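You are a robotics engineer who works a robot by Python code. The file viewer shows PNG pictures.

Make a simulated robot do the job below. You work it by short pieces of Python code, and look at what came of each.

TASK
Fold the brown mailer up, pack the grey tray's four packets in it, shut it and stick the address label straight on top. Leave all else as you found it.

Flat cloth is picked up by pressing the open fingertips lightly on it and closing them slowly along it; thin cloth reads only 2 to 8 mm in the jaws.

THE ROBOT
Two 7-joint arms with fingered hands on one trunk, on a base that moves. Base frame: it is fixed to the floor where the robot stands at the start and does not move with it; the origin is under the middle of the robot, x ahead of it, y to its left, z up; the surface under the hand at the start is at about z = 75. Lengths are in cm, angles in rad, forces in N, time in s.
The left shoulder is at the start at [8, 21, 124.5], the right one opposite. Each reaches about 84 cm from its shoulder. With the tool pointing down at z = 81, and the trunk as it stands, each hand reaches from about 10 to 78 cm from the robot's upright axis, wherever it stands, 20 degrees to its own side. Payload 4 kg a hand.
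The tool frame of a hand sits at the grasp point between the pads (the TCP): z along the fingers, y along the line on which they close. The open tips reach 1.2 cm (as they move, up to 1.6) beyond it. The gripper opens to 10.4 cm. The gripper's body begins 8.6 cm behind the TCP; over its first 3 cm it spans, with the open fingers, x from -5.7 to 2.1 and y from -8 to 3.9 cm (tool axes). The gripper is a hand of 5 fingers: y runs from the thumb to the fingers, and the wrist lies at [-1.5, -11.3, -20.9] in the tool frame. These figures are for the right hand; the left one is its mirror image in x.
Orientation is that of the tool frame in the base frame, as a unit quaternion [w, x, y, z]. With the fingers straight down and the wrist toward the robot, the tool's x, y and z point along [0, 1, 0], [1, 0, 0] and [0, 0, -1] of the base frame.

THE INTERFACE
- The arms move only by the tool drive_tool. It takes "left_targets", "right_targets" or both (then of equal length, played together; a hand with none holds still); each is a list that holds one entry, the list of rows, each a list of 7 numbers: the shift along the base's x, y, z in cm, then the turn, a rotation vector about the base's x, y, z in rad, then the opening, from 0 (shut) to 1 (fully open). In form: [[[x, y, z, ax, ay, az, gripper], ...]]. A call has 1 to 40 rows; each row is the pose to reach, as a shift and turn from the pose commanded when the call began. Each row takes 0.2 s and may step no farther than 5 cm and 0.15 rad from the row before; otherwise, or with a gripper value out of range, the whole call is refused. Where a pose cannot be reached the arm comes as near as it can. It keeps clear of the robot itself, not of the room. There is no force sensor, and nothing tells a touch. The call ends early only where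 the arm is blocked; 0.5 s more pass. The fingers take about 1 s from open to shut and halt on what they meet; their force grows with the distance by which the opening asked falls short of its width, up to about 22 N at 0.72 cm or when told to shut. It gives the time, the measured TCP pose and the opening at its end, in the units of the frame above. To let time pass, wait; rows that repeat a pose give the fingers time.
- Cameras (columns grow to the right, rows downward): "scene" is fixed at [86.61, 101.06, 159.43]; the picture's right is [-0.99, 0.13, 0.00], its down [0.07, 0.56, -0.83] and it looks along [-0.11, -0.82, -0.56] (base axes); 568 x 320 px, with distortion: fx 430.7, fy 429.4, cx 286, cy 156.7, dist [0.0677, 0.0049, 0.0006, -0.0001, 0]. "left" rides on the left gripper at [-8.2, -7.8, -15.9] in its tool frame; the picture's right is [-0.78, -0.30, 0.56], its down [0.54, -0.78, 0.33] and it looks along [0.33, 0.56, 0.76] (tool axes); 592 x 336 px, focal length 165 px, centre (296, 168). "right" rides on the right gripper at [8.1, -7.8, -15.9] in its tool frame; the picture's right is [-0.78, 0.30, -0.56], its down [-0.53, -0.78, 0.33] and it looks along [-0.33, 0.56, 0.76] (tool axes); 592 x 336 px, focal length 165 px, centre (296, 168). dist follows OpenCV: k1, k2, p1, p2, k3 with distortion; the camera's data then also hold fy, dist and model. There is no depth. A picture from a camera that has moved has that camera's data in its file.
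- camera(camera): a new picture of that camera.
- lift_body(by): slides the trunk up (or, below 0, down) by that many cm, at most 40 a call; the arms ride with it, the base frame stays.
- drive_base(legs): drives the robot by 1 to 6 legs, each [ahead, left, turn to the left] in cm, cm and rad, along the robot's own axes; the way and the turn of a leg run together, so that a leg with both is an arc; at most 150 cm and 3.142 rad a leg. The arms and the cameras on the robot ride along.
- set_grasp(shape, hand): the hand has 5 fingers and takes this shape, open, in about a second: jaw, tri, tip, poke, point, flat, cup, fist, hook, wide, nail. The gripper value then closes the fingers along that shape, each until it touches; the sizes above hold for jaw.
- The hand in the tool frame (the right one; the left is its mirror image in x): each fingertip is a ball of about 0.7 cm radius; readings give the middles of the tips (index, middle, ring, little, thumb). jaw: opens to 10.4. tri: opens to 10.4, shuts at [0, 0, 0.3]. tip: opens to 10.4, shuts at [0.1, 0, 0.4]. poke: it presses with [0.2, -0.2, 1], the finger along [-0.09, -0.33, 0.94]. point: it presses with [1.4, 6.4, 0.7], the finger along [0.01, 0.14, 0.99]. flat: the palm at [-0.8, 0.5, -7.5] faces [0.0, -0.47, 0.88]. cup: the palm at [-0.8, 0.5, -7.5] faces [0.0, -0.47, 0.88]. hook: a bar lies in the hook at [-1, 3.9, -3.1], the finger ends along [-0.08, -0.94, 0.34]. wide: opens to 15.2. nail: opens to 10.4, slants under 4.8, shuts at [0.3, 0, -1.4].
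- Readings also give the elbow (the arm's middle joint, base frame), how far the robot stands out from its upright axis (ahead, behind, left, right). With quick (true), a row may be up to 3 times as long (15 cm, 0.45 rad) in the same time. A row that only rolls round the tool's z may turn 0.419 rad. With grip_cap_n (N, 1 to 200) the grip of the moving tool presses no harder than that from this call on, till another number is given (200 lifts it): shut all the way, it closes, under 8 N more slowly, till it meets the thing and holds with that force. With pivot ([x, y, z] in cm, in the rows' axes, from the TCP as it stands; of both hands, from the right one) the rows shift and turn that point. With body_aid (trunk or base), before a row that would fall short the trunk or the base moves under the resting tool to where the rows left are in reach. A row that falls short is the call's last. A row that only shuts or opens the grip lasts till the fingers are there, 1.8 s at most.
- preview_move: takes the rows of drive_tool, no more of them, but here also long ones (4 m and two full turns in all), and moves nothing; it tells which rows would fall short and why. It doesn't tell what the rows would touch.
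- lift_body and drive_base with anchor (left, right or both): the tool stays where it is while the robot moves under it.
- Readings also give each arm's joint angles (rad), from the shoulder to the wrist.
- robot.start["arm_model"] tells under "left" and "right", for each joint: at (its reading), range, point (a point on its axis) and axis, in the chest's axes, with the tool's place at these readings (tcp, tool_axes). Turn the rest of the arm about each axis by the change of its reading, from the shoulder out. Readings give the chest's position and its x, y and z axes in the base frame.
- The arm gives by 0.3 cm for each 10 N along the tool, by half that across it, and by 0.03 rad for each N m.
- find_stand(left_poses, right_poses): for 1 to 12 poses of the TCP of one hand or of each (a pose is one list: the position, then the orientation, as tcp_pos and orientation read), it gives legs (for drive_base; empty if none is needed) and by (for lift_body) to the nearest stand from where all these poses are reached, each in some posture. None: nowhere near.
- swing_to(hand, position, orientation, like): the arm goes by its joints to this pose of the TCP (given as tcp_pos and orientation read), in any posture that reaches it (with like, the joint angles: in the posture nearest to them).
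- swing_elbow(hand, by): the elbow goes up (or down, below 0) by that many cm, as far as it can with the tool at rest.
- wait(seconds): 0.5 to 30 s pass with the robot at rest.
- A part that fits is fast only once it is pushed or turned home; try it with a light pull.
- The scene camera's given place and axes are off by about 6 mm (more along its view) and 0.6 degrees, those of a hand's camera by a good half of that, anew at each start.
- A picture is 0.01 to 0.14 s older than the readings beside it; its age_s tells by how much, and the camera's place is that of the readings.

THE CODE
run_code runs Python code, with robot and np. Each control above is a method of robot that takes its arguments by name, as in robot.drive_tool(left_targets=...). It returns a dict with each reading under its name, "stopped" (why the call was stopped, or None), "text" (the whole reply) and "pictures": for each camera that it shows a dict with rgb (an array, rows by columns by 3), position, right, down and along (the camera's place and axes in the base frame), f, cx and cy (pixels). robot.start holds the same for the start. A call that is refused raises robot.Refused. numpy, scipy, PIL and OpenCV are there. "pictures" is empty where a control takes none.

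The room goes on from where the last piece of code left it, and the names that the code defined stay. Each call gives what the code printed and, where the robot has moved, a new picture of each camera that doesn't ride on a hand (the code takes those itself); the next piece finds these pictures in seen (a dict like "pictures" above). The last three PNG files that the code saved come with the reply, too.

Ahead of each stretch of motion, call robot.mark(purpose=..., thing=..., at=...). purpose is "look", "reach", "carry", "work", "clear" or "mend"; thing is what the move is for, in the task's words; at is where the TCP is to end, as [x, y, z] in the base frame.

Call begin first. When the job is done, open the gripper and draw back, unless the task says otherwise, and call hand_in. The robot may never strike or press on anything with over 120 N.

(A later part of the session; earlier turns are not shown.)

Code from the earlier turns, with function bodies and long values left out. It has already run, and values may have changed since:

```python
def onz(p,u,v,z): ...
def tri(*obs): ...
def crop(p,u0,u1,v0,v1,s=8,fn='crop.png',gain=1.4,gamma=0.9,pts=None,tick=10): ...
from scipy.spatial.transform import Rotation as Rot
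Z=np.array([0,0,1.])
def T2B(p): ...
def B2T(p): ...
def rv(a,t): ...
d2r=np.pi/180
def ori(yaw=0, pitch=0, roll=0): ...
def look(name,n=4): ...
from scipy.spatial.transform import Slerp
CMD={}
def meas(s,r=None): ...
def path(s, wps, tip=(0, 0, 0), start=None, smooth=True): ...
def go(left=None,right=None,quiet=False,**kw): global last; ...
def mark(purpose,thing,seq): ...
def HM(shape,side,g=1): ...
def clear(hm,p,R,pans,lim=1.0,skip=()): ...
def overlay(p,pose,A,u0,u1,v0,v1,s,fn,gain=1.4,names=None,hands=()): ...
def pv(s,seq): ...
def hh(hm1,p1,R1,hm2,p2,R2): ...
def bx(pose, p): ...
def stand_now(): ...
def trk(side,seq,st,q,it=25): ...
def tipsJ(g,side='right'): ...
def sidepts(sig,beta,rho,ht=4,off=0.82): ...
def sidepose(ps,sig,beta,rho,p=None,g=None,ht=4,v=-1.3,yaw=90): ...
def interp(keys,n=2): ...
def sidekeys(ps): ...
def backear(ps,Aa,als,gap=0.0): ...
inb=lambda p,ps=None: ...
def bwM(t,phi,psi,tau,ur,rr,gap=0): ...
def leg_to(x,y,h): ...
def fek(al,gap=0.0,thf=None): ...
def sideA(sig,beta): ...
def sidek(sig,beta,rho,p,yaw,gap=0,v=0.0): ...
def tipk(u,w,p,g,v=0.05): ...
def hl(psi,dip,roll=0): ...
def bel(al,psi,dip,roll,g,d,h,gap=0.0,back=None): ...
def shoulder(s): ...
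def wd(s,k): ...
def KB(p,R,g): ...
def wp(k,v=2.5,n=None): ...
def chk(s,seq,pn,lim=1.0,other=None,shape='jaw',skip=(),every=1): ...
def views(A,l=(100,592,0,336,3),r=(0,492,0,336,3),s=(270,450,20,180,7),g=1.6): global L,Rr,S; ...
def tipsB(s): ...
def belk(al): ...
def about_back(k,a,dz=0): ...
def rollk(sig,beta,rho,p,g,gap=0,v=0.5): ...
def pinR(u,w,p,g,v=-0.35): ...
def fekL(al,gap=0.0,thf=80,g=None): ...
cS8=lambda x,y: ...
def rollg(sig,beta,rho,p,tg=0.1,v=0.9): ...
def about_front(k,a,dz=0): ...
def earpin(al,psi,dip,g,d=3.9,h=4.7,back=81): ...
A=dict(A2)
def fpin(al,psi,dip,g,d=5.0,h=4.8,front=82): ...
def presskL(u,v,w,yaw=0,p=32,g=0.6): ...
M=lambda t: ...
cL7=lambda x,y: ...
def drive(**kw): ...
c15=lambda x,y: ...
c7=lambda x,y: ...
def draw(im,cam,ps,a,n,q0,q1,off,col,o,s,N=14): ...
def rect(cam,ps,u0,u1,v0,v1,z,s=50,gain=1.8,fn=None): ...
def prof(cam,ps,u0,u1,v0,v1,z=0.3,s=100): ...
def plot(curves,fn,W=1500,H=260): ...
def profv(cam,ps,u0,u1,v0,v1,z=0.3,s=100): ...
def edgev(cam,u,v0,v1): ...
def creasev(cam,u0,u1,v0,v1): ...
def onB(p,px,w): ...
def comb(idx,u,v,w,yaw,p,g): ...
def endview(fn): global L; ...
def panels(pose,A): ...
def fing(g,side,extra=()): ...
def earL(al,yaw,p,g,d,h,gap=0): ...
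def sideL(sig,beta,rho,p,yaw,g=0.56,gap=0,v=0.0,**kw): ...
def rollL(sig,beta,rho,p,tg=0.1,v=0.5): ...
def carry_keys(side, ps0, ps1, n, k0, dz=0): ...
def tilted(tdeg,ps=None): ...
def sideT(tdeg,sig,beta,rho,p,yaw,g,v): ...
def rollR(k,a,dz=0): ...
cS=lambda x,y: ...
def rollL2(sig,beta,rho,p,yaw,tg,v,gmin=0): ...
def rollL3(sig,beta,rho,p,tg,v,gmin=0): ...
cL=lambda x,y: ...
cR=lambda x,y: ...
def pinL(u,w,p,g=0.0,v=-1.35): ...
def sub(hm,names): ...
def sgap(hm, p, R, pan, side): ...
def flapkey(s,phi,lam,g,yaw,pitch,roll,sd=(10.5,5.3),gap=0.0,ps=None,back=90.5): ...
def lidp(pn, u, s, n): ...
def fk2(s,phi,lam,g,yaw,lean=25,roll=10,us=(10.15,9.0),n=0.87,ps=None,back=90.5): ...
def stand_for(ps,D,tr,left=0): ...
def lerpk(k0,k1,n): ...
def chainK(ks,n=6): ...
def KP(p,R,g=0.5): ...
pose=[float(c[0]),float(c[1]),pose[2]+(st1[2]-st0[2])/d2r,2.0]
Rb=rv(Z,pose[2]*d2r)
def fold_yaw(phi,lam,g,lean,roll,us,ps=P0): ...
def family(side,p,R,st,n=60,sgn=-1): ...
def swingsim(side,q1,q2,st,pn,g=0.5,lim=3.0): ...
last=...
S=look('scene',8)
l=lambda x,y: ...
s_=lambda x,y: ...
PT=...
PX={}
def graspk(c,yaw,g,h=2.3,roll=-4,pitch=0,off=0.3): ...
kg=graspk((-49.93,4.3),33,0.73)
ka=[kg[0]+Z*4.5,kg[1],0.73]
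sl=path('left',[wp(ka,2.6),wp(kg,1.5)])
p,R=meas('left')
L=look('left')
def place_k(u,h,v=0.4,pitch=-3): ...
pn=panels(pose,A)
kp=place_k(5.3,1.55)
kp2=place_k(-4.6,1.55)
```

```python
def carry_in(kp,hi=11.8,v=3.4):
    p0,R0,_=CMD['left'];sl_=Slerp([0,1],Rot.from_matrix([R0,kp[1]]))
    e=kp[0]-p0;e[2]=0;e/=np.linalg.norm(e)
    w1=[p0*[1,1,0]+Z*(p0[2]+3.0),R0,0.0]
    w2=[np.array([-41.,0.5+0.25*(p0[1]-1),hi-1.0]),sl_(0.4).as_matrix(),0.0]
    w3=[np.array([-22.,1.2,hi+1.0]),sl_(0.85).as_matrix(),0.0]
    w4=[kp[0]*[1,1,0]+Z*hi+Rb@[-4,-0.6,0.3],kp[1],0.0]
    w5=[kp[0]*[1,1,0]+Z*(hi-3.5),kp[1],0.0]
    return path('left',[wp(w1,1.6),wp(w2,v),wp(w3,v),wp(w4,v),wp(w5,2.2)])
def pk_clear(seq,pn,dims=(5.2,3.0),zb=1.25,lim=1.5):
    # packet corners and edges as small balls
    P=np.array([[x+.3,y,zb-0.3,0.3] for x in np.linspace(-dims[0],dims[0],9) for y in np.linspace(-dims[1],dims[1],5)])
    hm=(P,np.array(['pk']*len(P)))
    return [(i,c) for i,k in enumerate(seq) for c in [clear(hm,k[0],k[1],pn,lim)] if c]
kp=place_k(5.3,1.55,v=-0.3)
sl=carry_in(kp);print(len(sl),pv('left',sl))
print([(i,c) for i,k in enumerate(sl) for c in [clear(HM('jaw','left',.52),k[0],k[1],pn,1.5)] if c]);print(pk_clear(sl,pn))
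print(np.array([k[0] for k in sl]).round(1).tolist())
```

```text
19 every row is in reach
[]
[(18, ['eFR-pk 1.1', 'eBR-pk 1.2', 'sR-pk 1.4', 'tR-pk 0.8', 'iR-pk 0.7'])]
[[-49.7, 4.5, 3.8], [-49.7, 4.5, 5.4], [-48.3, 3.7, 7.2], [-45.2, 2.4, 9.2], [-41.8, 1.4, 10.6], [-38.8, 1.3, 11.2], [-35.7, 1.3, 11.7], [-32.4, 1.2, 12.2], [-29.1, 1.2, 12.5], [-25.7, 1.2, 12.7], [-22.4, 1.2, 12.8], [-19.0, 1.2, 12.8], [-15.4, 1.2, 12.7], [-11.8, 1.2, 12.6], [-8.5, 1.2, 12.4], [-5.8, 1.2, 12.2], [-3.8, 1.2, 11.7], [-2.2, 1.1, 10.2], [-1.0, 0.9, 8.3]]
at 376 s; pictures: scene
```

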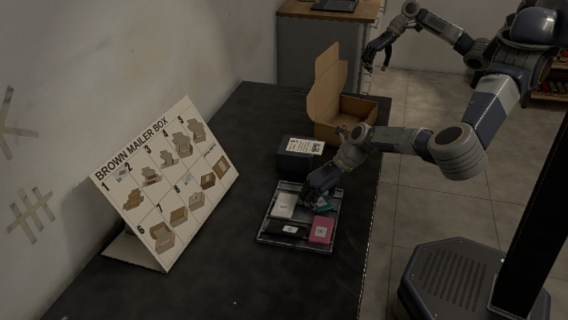

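```python
robot.mark(purpose='carry',thing='teal packet',at=[float(v) for v in T2B(kp[0]).round(1)])
go(sl,None)
L=look('left');Rr=look('right')
overlay(L,pose,A,150,450,60,336,3.5,'a.png',1.5);overlay(Rr,pose,A,170,330,20,200,5,'b.png',1.5)
```

```text
stopped: None t 381.1
left [-0.75  1.14  8.16] y [0.23 0.97 0.  ] z [ 0.07 -0.01 -1.  ] w 4.85 q [ 0.04  1.26 -1.72  1.19  0.66 -1.12  1.5 ] elb [-36. -10.  36.]
right [14.34 -4.91 17.22] y [-0.59  0.8   0.08] z [-0.11  0.02 -0.99] w 4.12 q [ 0.8   0.86 -0.8   1.36  1.19 -1.48 -0.73] elb [ 20. -40.  24.]
left err [ 0.23  0.26 -0.14] 0.003 tips [[-0.56, 3.12, 0.43], [1.13, 3.32, 0.39], [2.71, 3.24, -0.03], [4.25, 3.0, -1.21], [0.05, -3.25, 0.36]]
right err [ 0.55 -0.03  0.22] 0.006 tips [[0.67, 2.71, 0.39], [-1.11, 2.81, 0.38], [-2.82, 2.87, 0.0], [-4.19, 3.08, -1.17], [0.01, -2.92, 0.27]]
at 381 s; pictures: scene, a.png, b.png
```

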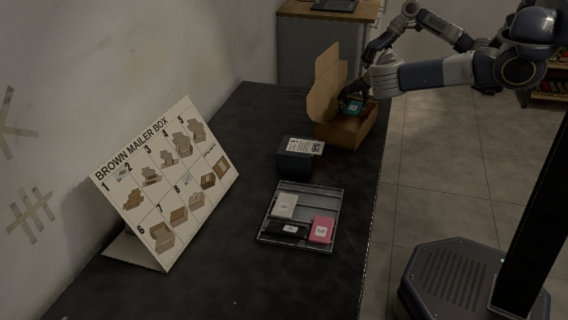

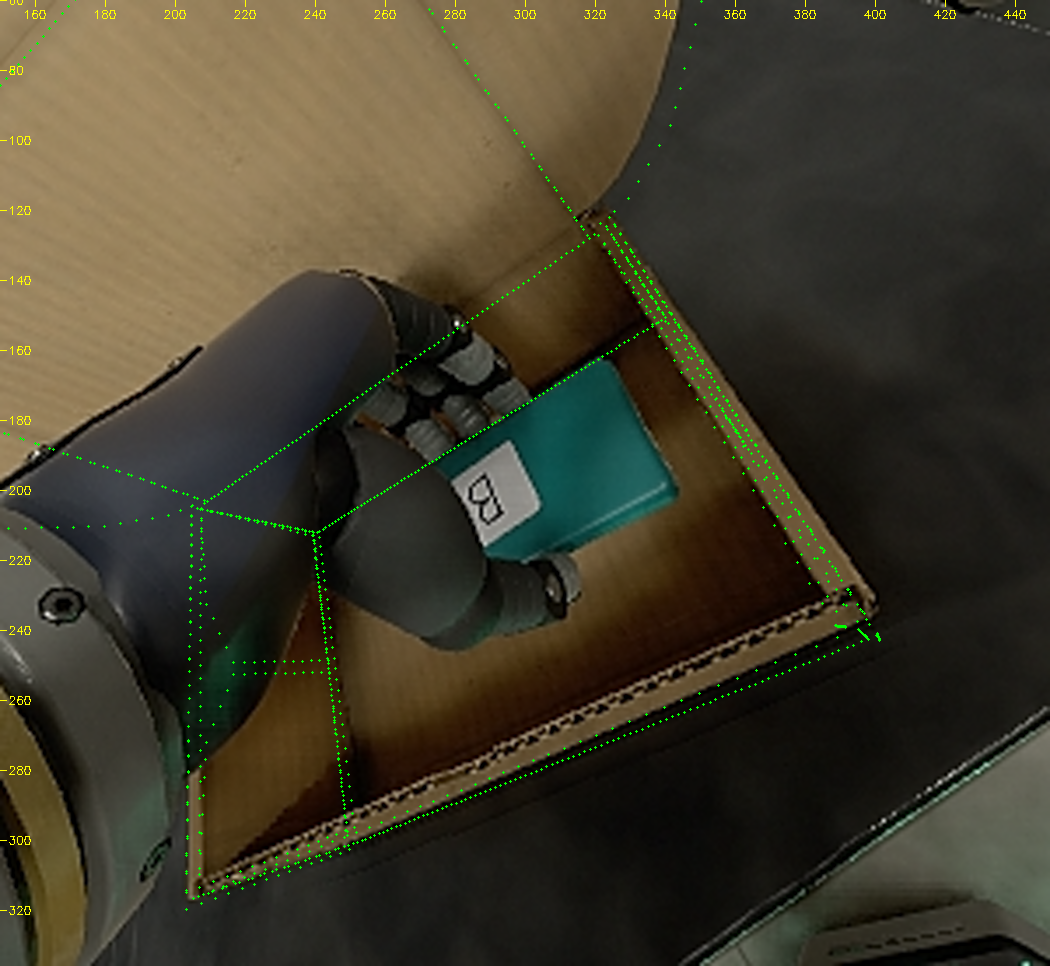

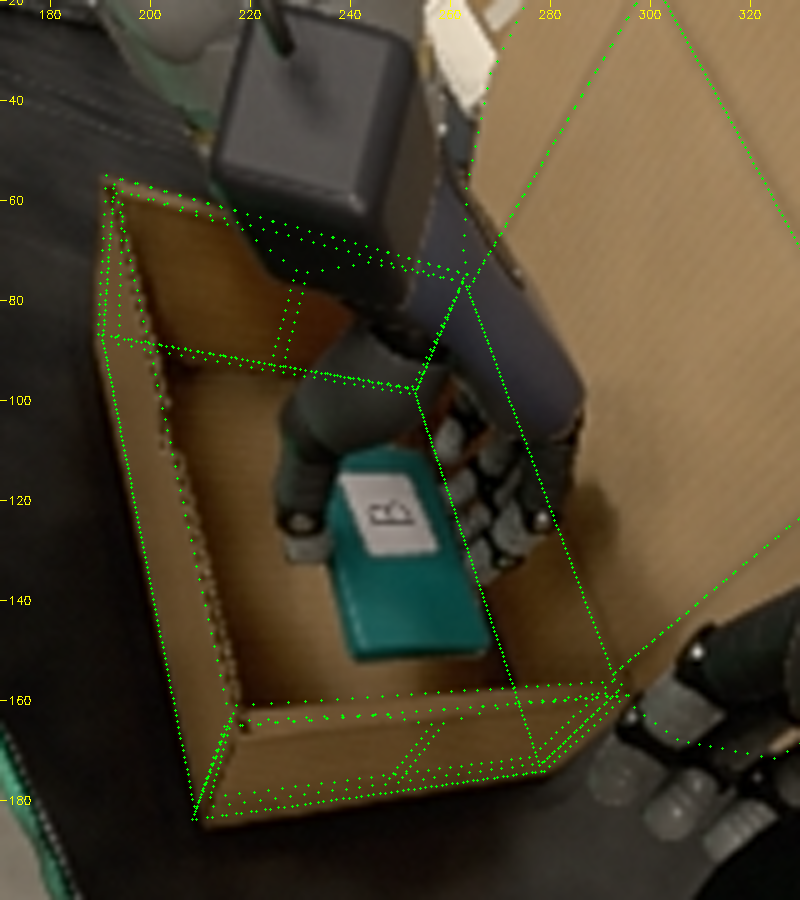

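```python
pose=[*(bx(pose,(0.25,0.25,0))[:2]),pose[2],0];pn=panels(pose,A)
kp=place_k(5.0,1.7,v=-0.6)
sl=path('left',[wp([kp[0]+Z*1.2,kp[1],0],2.0),wp(kp,0.8)]);print(len(sl),pv('left',sl))
go(sl,None,quiet=True);print(inb(meas('left')[0]).round(2))
def go_out(kg,g_rel,hi=11.3,v=3.6,pre=4.5,via=None):
    p0,R0,_=CMD['left'];sl_=Slerp([0,1],Rot.from_matrix([R0,kg[1]]))
    w1=[p0*[1,1,0]+Z*max(p0[2]+3,7.0),R0,g_rel]
    w2=[p0*[1,1,0]+Z*hi+Rb@[-3 if inb(p0)[0]>0 else -0.8,-0.5,0],R0,g_rel]
    w3=[np.array([-24.,1.5,hi+1]),sl_(0.2).as_matrix(),kg[2]]
    w4=via or [np.array([-42.,1.5+0.55*(kg[0][1]-1.5),hi]),sl_(0.7).as_matrix(),kg[2]]
    return path('left',[wp(w1,2.4),wp(w2,3),wp(w3,v),wp(w4,v),wp([kg[0]+Z*pre,kg[1],kg[2]],3),wp(kg,1.5)])
kg=graspk((-55.15,13.55),1.3,0.73,h=2.35)
rel_=[[kp[0],kp[1],0.62]]
so=go_out(kg,0.62);print(len(so),pv('left',so))
print([(i,c) for i,k in enumerate(so) for c in [clear(HM('jaw','left',k[2]),k[0],k[1],pn,1.0)] if c])
print((kg[0]+tipsJ(.73,'left')@kg[1].T).round(2))
Rr=look('right');overlay(Rr,pose,A,170,330,20,200,5,'b.png',1.5)
```

```text
5 every row is in reach
[ 4.99 -0.53  1.74]
23 every row is in reach
[]
[[-54.33  18.07   2.07]
 [-56.02  18.03   1.87]
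 [-57.72  18.09   2.16]
 [-59.33  17.89   3.76]
 [-54.73   8.96   2.12]]
at 382 s; pictures: scene, b.png
```

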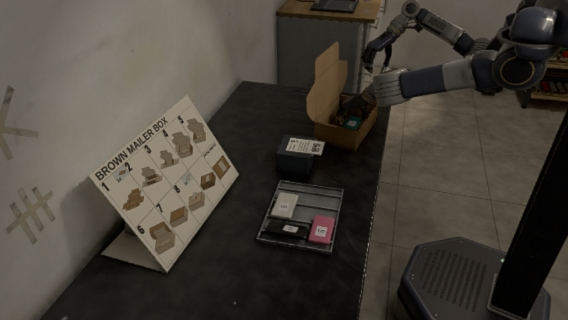

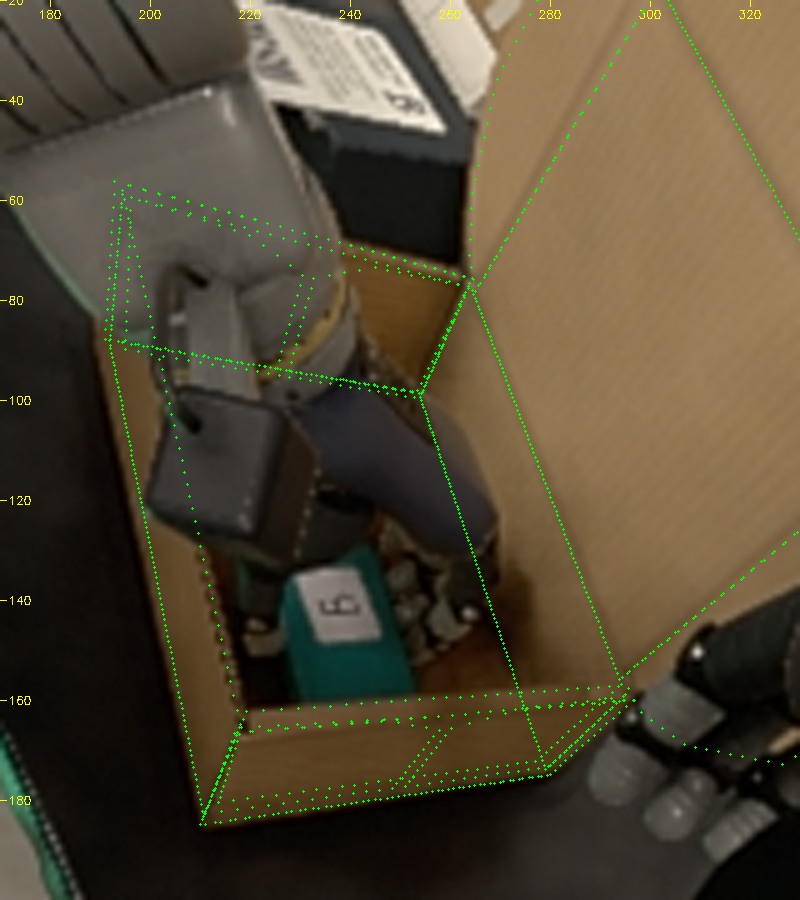

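```python
def release_and_go(kg,g_rel,thing,done,**kw):
    so=go_out(kg,g_rel,**kw)
    for k in so[:6]: k[2]=max(k[2],g_rel)
    first=[[CMD['left'][0],CMD['left'][1],g_rel]]
    print(len(so),pv('left',so),[(i,c) for i,k in enumerate(so) for c in [clear(HM('jaw','left',k[2]),k[0],k[1],pn,0.8)] if c])
    robot.mark(purpose='reach',thing=thing,at=[float(v) for v in T2B(kg[0]).round(1)])
    go(first+so,None,quiet=True)
    p,R=meas('left');print(last['stopped'],p.round(2),last['left_joint angles']);print((p+np.array(last['left_fingertips'])@R.T).round(2))
release_and_go(kg,0.62,'white packet','teal')
L=look('left',6);Rr=look('right');S=look('scene',6)
crop(L,160,400,80,300,5,'a.png',gain=1.8);overlay(Rr,pose,A,170,330,20,200,5,'b.png',1.5);crop(S,250,360,170,270,9,'c.png',gain=2.2)
```

```text
23 every row is in reach []
None [-54.87  13.53   2.33] [1.206, 1.33, -2.051, 1.096, 1.325, -0.407, 0.454]
[[-54.35  18.03   1.91]
 [-56.    18.     1.83]
 [-57.74  18.12   2.07]
 [-59.3   18.01   3.31]
 [-54.73   9.01   2.08]]
at 389 s; pictures: scene, a.png, b.png, c.png
```

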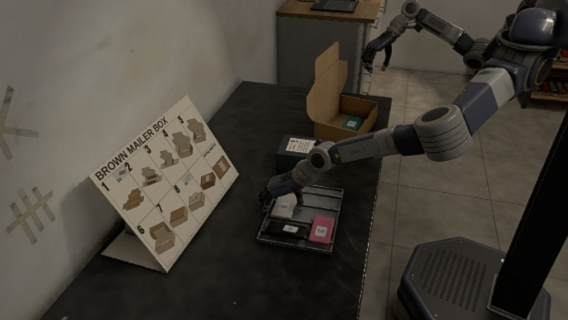

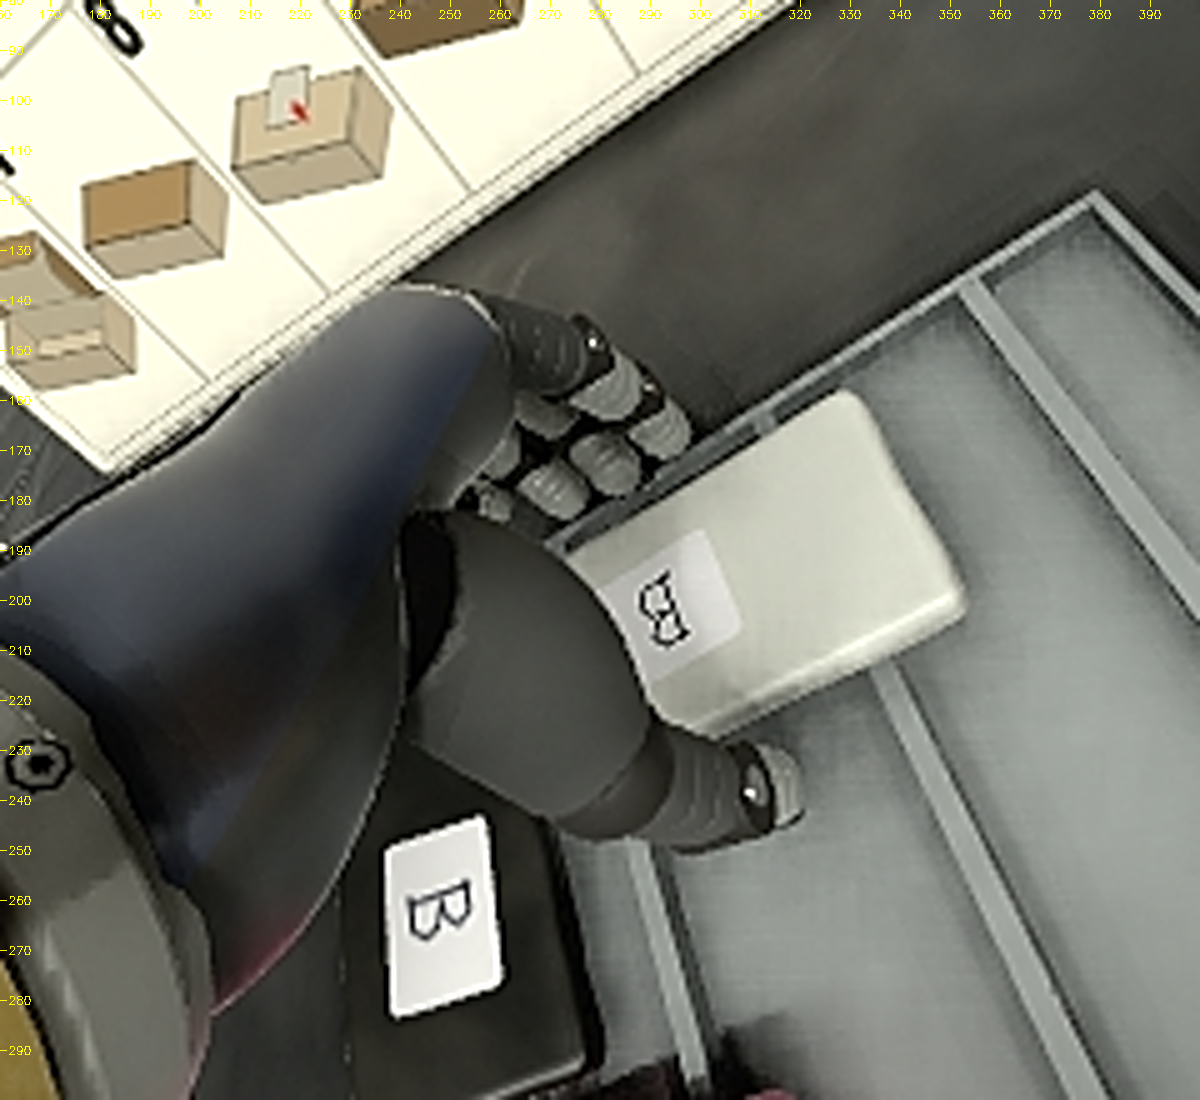

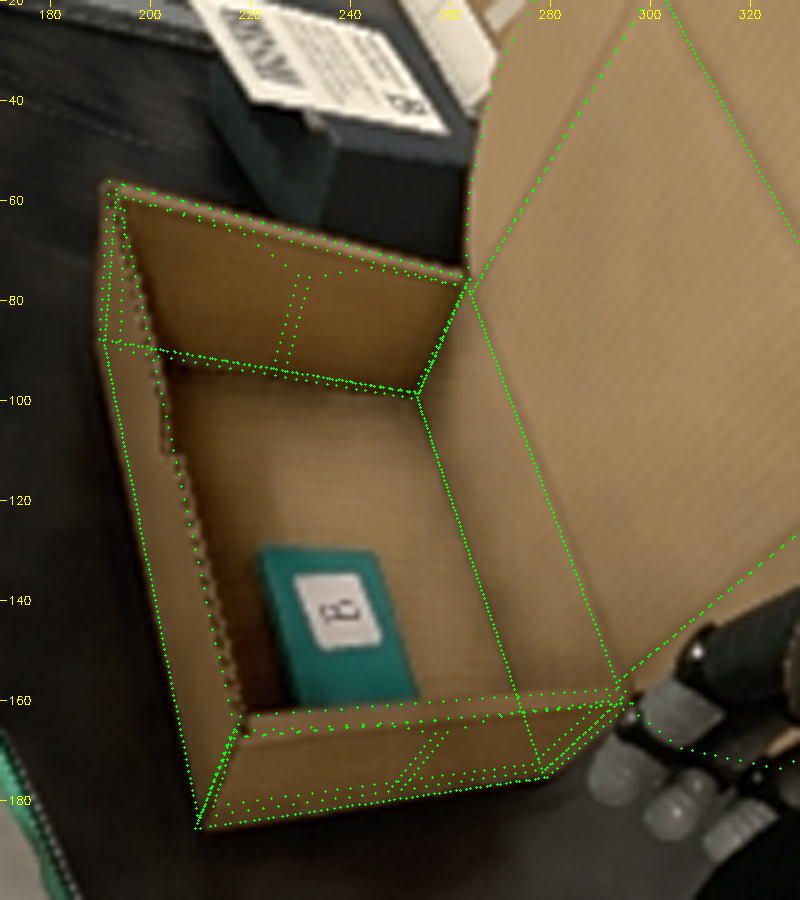

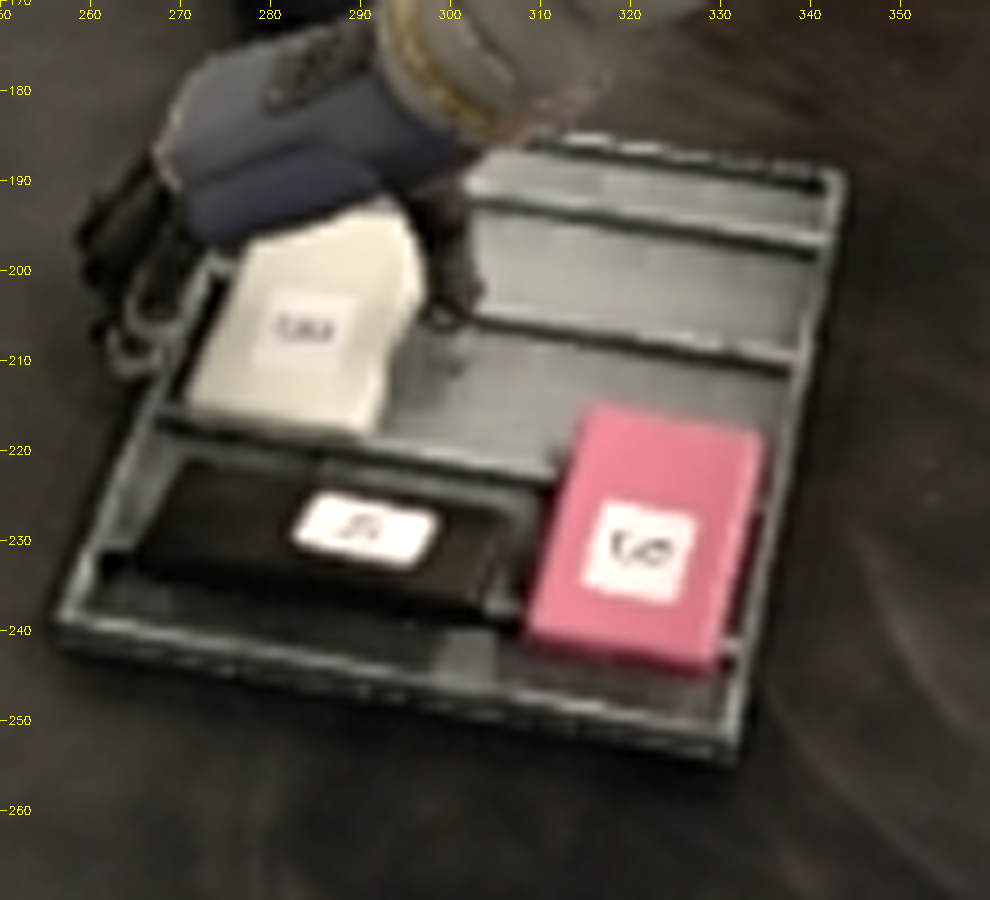

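```python
L_w,S_w=L,S
go([[kg[0],kg[1],0.0]],None,grip_cap_n=10,quiet=True)
p,R=meas('left');print(last['left_gripper_width'],p.round(2));print((p+np.array(last['left_fingertips'])@R.T).round(2))
crop(L_w,200,320,215,336,9,'a.png',gain=3.5)
crop(S_w,255,320,212,250,16,'c.png',gain=4.5)
L=look('left');crop(L,200,400,100,300,4,'b.png',gain=1.5)
```

```text
5.5 [-54.81  13.55   2.4 ]
[[-54.19  16.88   2.02]
 [-55.99  17.28   1.86]
 [-57.68  16.81   2.2 ]
 [-59.14  16.79   3.29]
 [-54.7   10.07   2.1 ]]
at 391 s; pictures: scene, a.png, c.png, b.png
```

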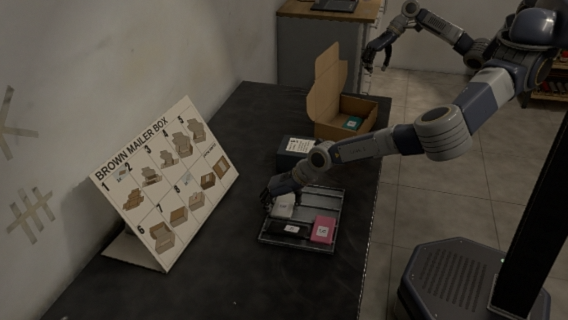

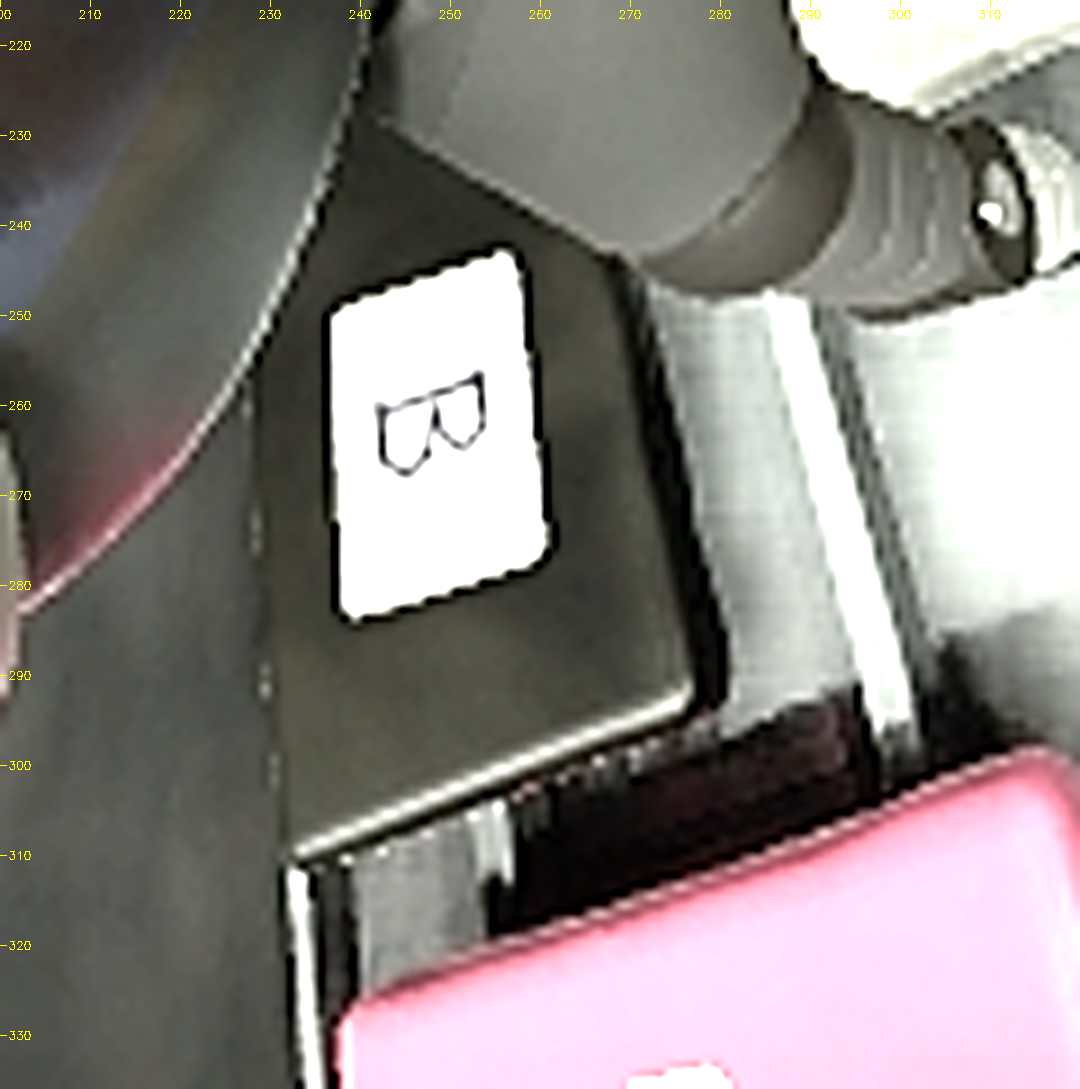

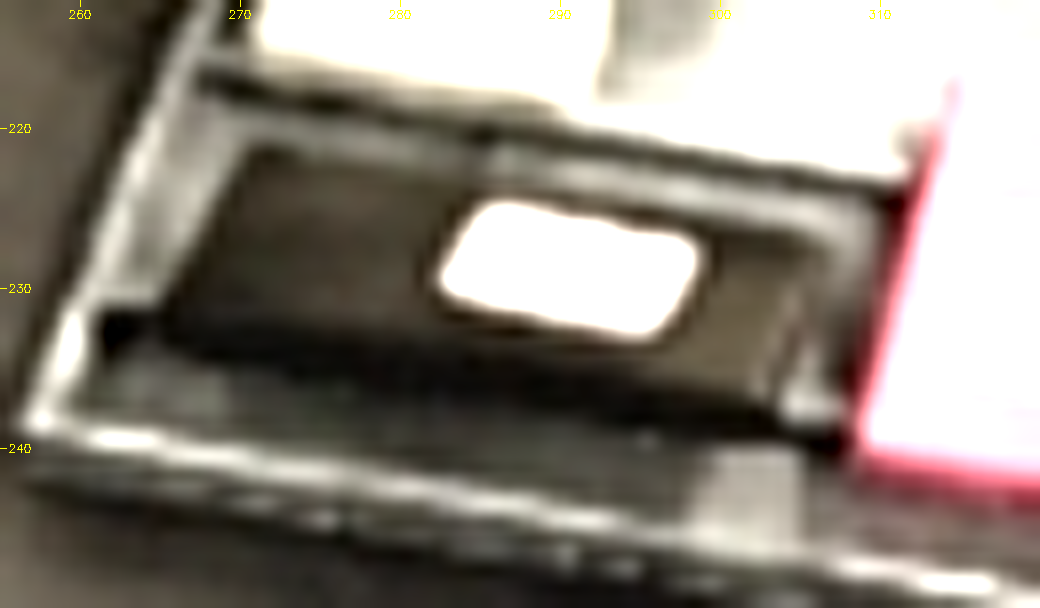

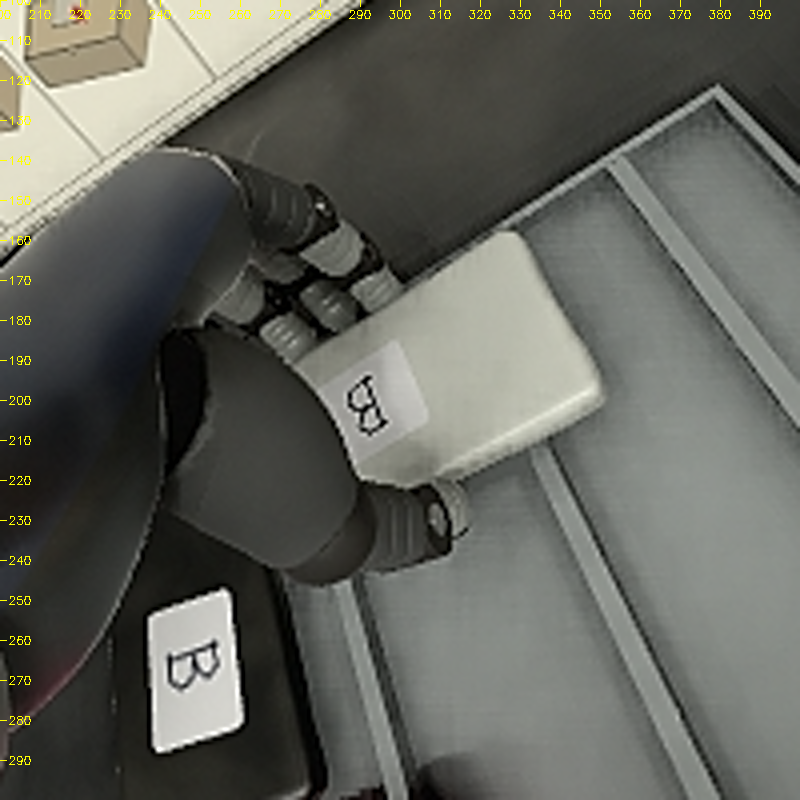

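```python
l=lambda x,y:(L_w,200+x/9,215+y/9);s_=lambda x,y:(S_w,255+x/16,212+y/16)
PT={'stk BL':((331,308),(436,292)),'stk BR':((517,247),(488,197)),'stk FR':((552,560),(706,238)),'stk FL':((340,626),(655,342)),'FR':((695,690),(815,245)),'FL':((285,858),(758,380)),'pink BR':((1050,750),(950,50)),'pink BL':((340,1010),(858,450))}
for k,(a,b) in PT.items():
    X_,r=tri(l(*a),s_(*b));PX[k]=B2T(X_);print(k,PX[k].round(2),r)
kp=place_k(-5.1,1.75,v=-0.6)
def carry_in2(kp,hi=11.8,v=3.4,via=None):
    p0,R0,_=CMD['left'];sl_=Slerp([0,1],Rot.from_matrix([R0,kp[1]]))
    w1=[p0*[1,1,0]+Z*(p0[2]+3.0),R0,0.0]
    w2=via or [np.array([-43.,1.0+0.4*(p0[1]-1),hi]),sl_(0.45).as_matrix(),0.0]
    w3=[np.array([-24.,1.8,hi+0.7]),sl_(0.9).as_matrix(),0.0]
    w4=[kp[0]*[1,1,0]+Z*(hi-0.3)+Rb@[-2 if inb(kp[0])[0]<0 else -4,-0.5,0.3],kp[1],0.0]
    w5=[kp[0]*[1,1,0]+Z*(hi-3.0),kp[1],0.0]
    return path('left',[wp(w1,1.6),wp(w2,v),wp(w3,v),wp(w4,v),wp(w5,2.2),wp([kp[0]+Z*1.2,kp[1],0],2.0),wp(kp,0.8)])
sl=carry_in2(kp);print(len(sl),pv('left',sl))
print([(i,c) for i,k in enumerate(sl) for c in [clear(HM('jaw','left',.55),k[0],k[1],pn,1.0)] if c]);print(pk_clear(sl,pn,dims=(4.7,2.6),lim=1.0))
```

```text
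stk BL [-65.32  11.37   2.51] [array([0. , 0.1]), array([-0.1, -0. ])]
stk BR [-62.38  11.22   1.96] [array([-0.1, -0.3]), array([0.1, 0.1])]
stk FR [-62.45   7.45   2.04] [array([0.1, 0.4]), array([-0.2, -0. ])]
stk FL [-65.54   7.59   2.54] [array([0.1, 0.5]), array([-0.2, -0. ])]
FR [-61.32   5.76   1.22] [array([-0. , -0.1]), array([0., 0.])]
FL [-66.32   5.58   2.92] [array([-0.1, -0.4]), array([0.1, 0. ])]
pink BR [-56.67   4.35   1.9 ] [array([-0.3, -0.7]), array([0.2, 0. ])]
pink BL [-66.57   3.91   2.02] [array([0.1, 0.5]), array([-0.2, -0. ])]
22 every row is in reach
[(18, ['tL-little 0.9', 'iL-little 0.9']), (19, ['tL-little 0.6', 'iL-little 0.6']), (20, ['base-middle 1.0', 'eBL-little 0.8', 'tL-little 0.3', 'iL-little 0.3']), (21, ['base-middle 0.3', 'eBL-little 0.7', 'sL-little 0.9', 'tL-little 0.2', 'iL-little 0.2', 'table-middle 0.7'])]
[(16, ['tL-pk 0.9', 'iL-pk 0.9']), (17, ['iL-pk 1.0']), (18, ['iL-pk 1.0']), (19, ['iL-pk 1.0']), (20, ['base-pk 0.6', 'iL-pk 1.0', 'table-pk 0.9']), (21, ['base-pk -0.1', 'iL-pk 1.0', 'table-pk 0.3'])]
at 391 s; pictures: scene
```

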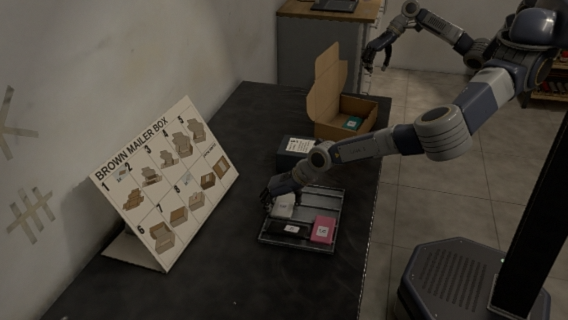

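```python
Rr=look('right');print(onB(Rr,(222,129.6),1.6),onB(Rr,(245,130.4),1.6))
print('white right end in the hand',[(meas('left')[1].T@(B2T(onz(L,*q,77.35))-meas('left')[0])).round(2) for q in ((328,158),(350.5,197))])
kp=place_k(-4.85,1.8,v=-0.6)
sl=carry_in2(kp);print(len(sl),pv('left',sl))
print([(i,c) for i,k in enumerate(sl) for c in [clear(HM('jaw','left',.55),k[0],k[1],pn,0.6)] if c])
```

```text
[ 0.27 -3.46  1.6 ] [0.21 1.68 1.6 ]
white right end in the hand [array([-5.06,  2.53,  0.38]), array([-5.15, -2.72,  0.41])]
22 every row is in reach
[(21, ['base-middle 0.4', 'tL-little 0.5', 'iL-little 0.5'])]
at 391 s; pictures: scene
```

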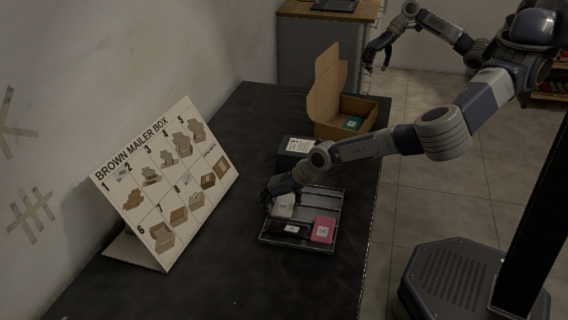

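```python
def place_k(u,h,v=-0.6,roll=-4):
    R=Rb@ori(0,0);R=rv(R[:,1],roll*d2r)@R
    return [bx(pose,(u,v,h)),R,0.0]
kp=place_k(-5.35,1.9,roll=-1.0)
sl=carry_in2(kp);print(len(sl),pv('left',sl))
print([(i,c) for i,k in enumerate(sl) for c in [clear(HM('jaw','left',.55),k[0],k[1],pn,0.6)] if c])
mark('carry','white packet',sl)
go(sl,None,quiet=True);print(last['stopped'],inb(meas('left')[0]).round(2),last['left_gripper_width'])
L=look('left');Rr=look('right');S=look('scene',8)
overlay(L,pose,A,150,450,60,336,3.5,'a.png',1.8);overlay(Rr,pose,A,170,330,20,200,5,'b.png',1.5);crop(S,250,350,175,265,10,'c.png',gain=3)
```

```text
22 every row is in reach
[(20, ['tL-little 0.5', 'iL-little 0.5']), (21, ['base-middle 0.5', 'tL-little 0.4', 'iL-little 0.4'])]
None [-5.21 -0.56  1.99] 5.35
at 396 s; pictures: scene, a.png, b.png, c.png
```

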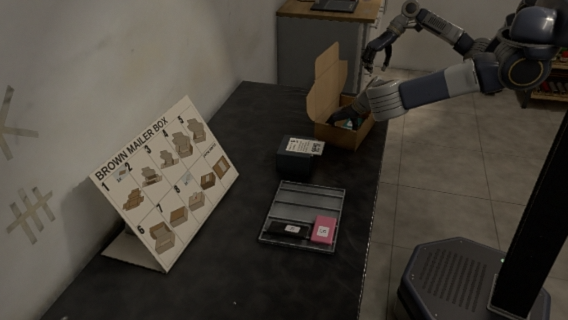

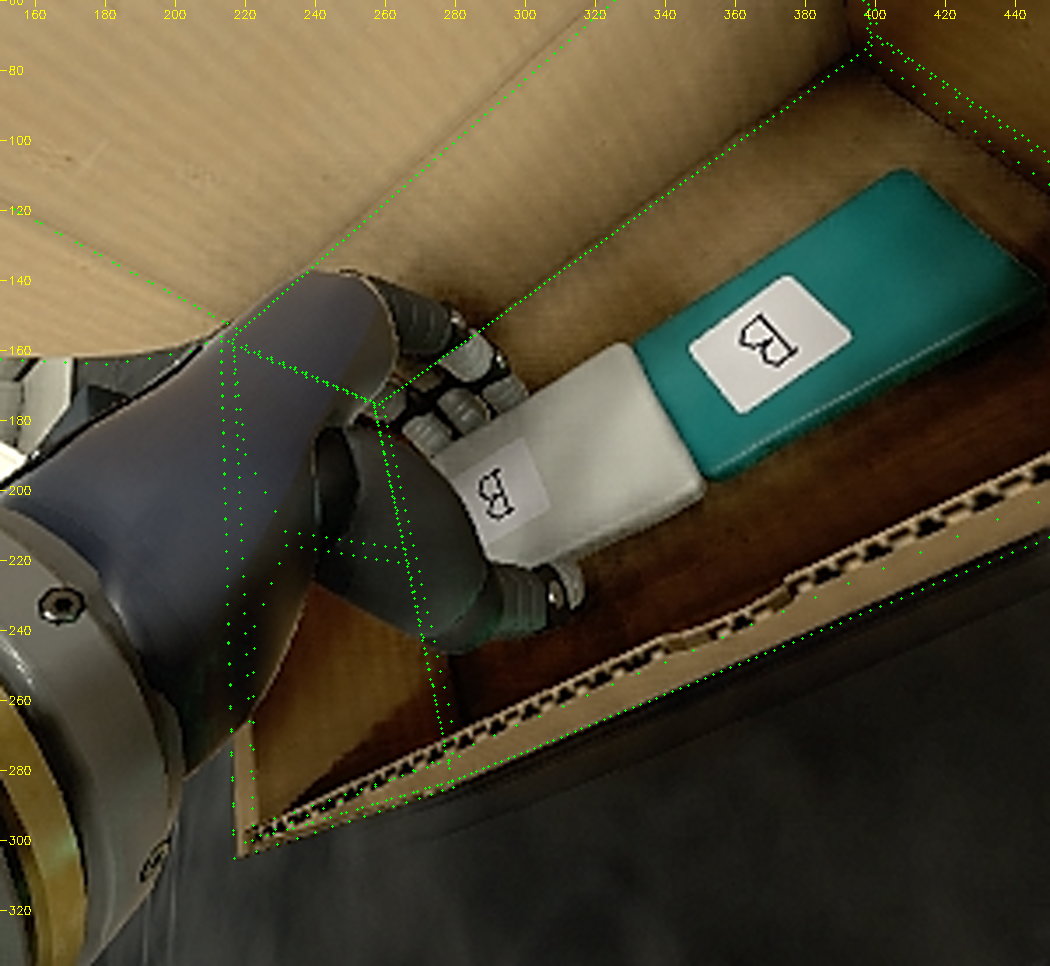

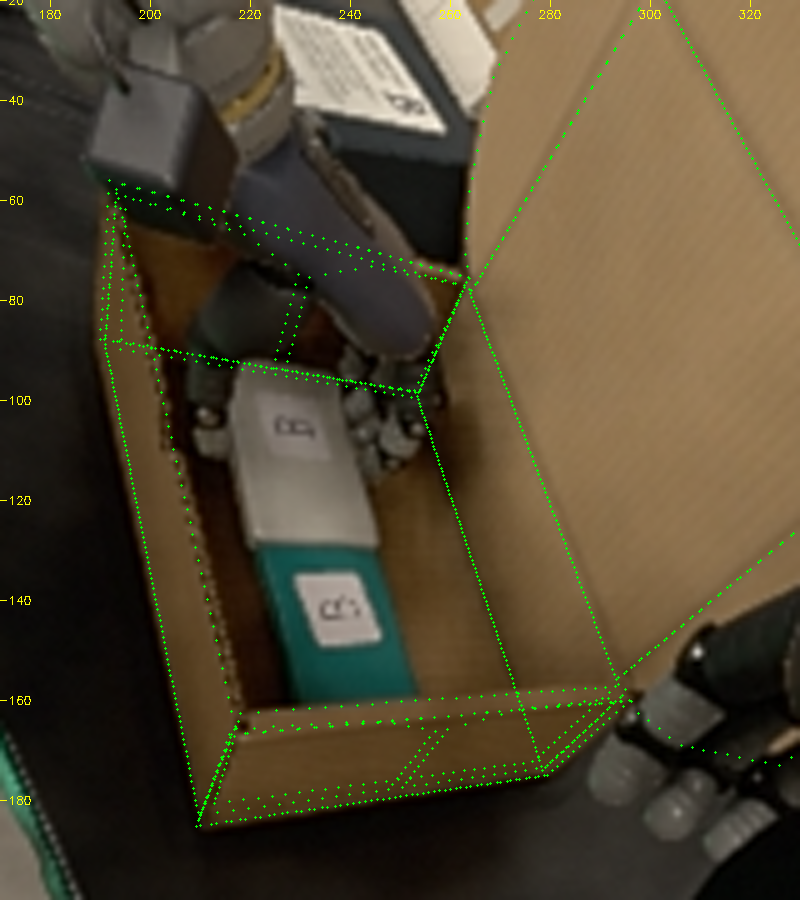

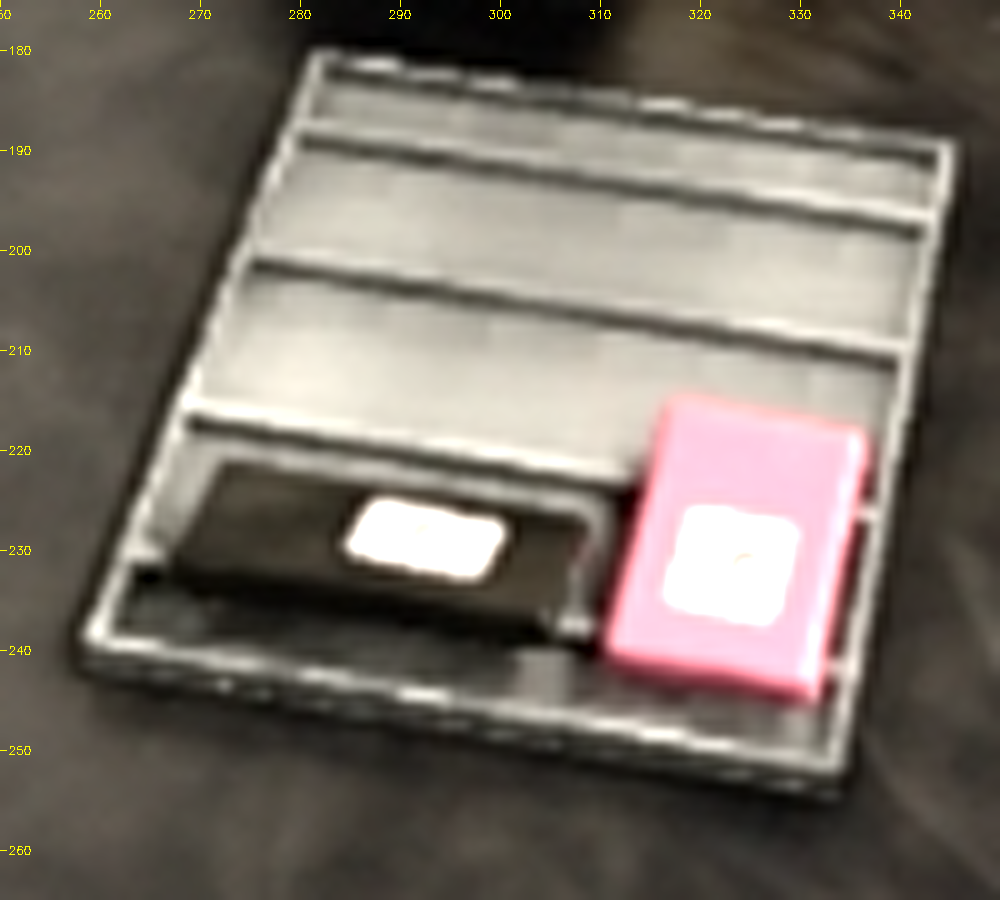

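```python
for q,z in (((272.2,221.1),1.75),((266.6,231.5),2.7),((308.8,226.6),1.75),((304.5,236),2.7),((292.7,228.8),2.26),((316.5,214.2),2.3),((336.8,217.8),2.3),((332,244),2.3),((310.7,240.8),2.3)):
    print(q,B2T(onz(S,*q,75+z)).round(2))
print(B2T(onz(S_w,290.6,228.9,77.26)).round(2))
kg=graspk((-64.1,10.1),88,0.66,h=2.15,pitch=10)
print((kg[0]+tipsJ(.66,'left')@kg[1].T).round(2))
so=go_out(kg,0.66,pre=3.6);print(len(so),pv('left',so))
print(trk('left',so,stand_now(),np.array(last['left_joint angles'])))
print([(i,c) for i,k in enumerate(so) for c in [clear(HM('jaw','left',k[2]),k[0],k[1],pn,1.0)] if c])
```

```text
(272.2, 221.1) [-61.87  15.2    1.75]
(266.6, 231.5) [-67.02  15.2    2.7 ]
(308.8, 226.6) [-61.39   4.96   1.75]
(304.5, 236) [-66.05   5.11   2.7 ]
(292.7, 228.8) [-63.83   8.86   2.26]
(316.5, 214.2) [-56.59   3.84   2.3 ]
(336.8, 217.8) [-56.57  -1.88   2.3 ]
(332, 244) [-66.61  -2.29   2.3 ]
(310.7, 240.8) [-66.93   3.25   2.3 ]
[-64.02   9.4    2.26]
[[-68.18  11.16   2.58]
 [-68.27   9.48   2.4 ]
 [-68.38   7.79   2.69]
 [-68.04   6.16   4.2 ]
 [-59.96  10.27   1.19]]
24 every row is in reach
(np.float64(0.0), np.float64(0.32), 27, array([ 0.93760762,  0.89385139, -1.24981394,  0.88428845,  0.03171238,
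       -1.48161685,  1.86307504]))
[(0, ['tL-little 0.6', 'iL-little 0.6']), (1, ['tL-little 1.0', 'iL-little 1.0']), (23, ['table-thumb 0.6'])]
at 396 s; pictures: scene
```

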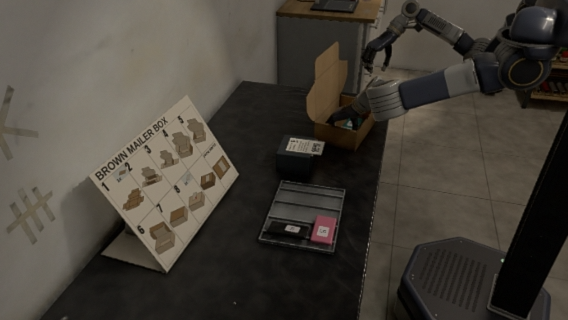

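```python
kg=graspk((-64.0,10.1),88,0.66,h=2.15,pitch=10)
kpre=[kg[0]+Z*2.6,kg[1],kg[2]]
release_and_go(kpre,0.66,'black packet','white',pre=2.5)
L=look('left',6);Rr=look('right');S=look('scene',6)
tp=[T2B(kg[0]+kg[1]@t) for t in tipsJ(.66,'left')]
crop(L,200,400,100,280,6,'a.png',gain=2.2,pts=tp);overlay(Rr,pose,A,170,330,20,200,5,'b.png',1.5);crop(S,250,350,175,265,9,'c.png',gain=3,pts=tp)
```

```text
23 every row is in reach [(0, ['tL-little 0.7', 'iL-little 0.7'])]
None [-63.79  10.33   4.83] [0.991, 1.199, -1.796, 0.983, 0.569, -1.473, 2.101]
[[-67.88  11.13   5.27]
 [-67.98   9.37   5.08]
 [-68.03   7.66   5.27]
 [-67.96   6.11   6.51]
 [-59.75  10.3    3.89]]
at 403 s; pictures: scene, a.png, b.png, c.png
```

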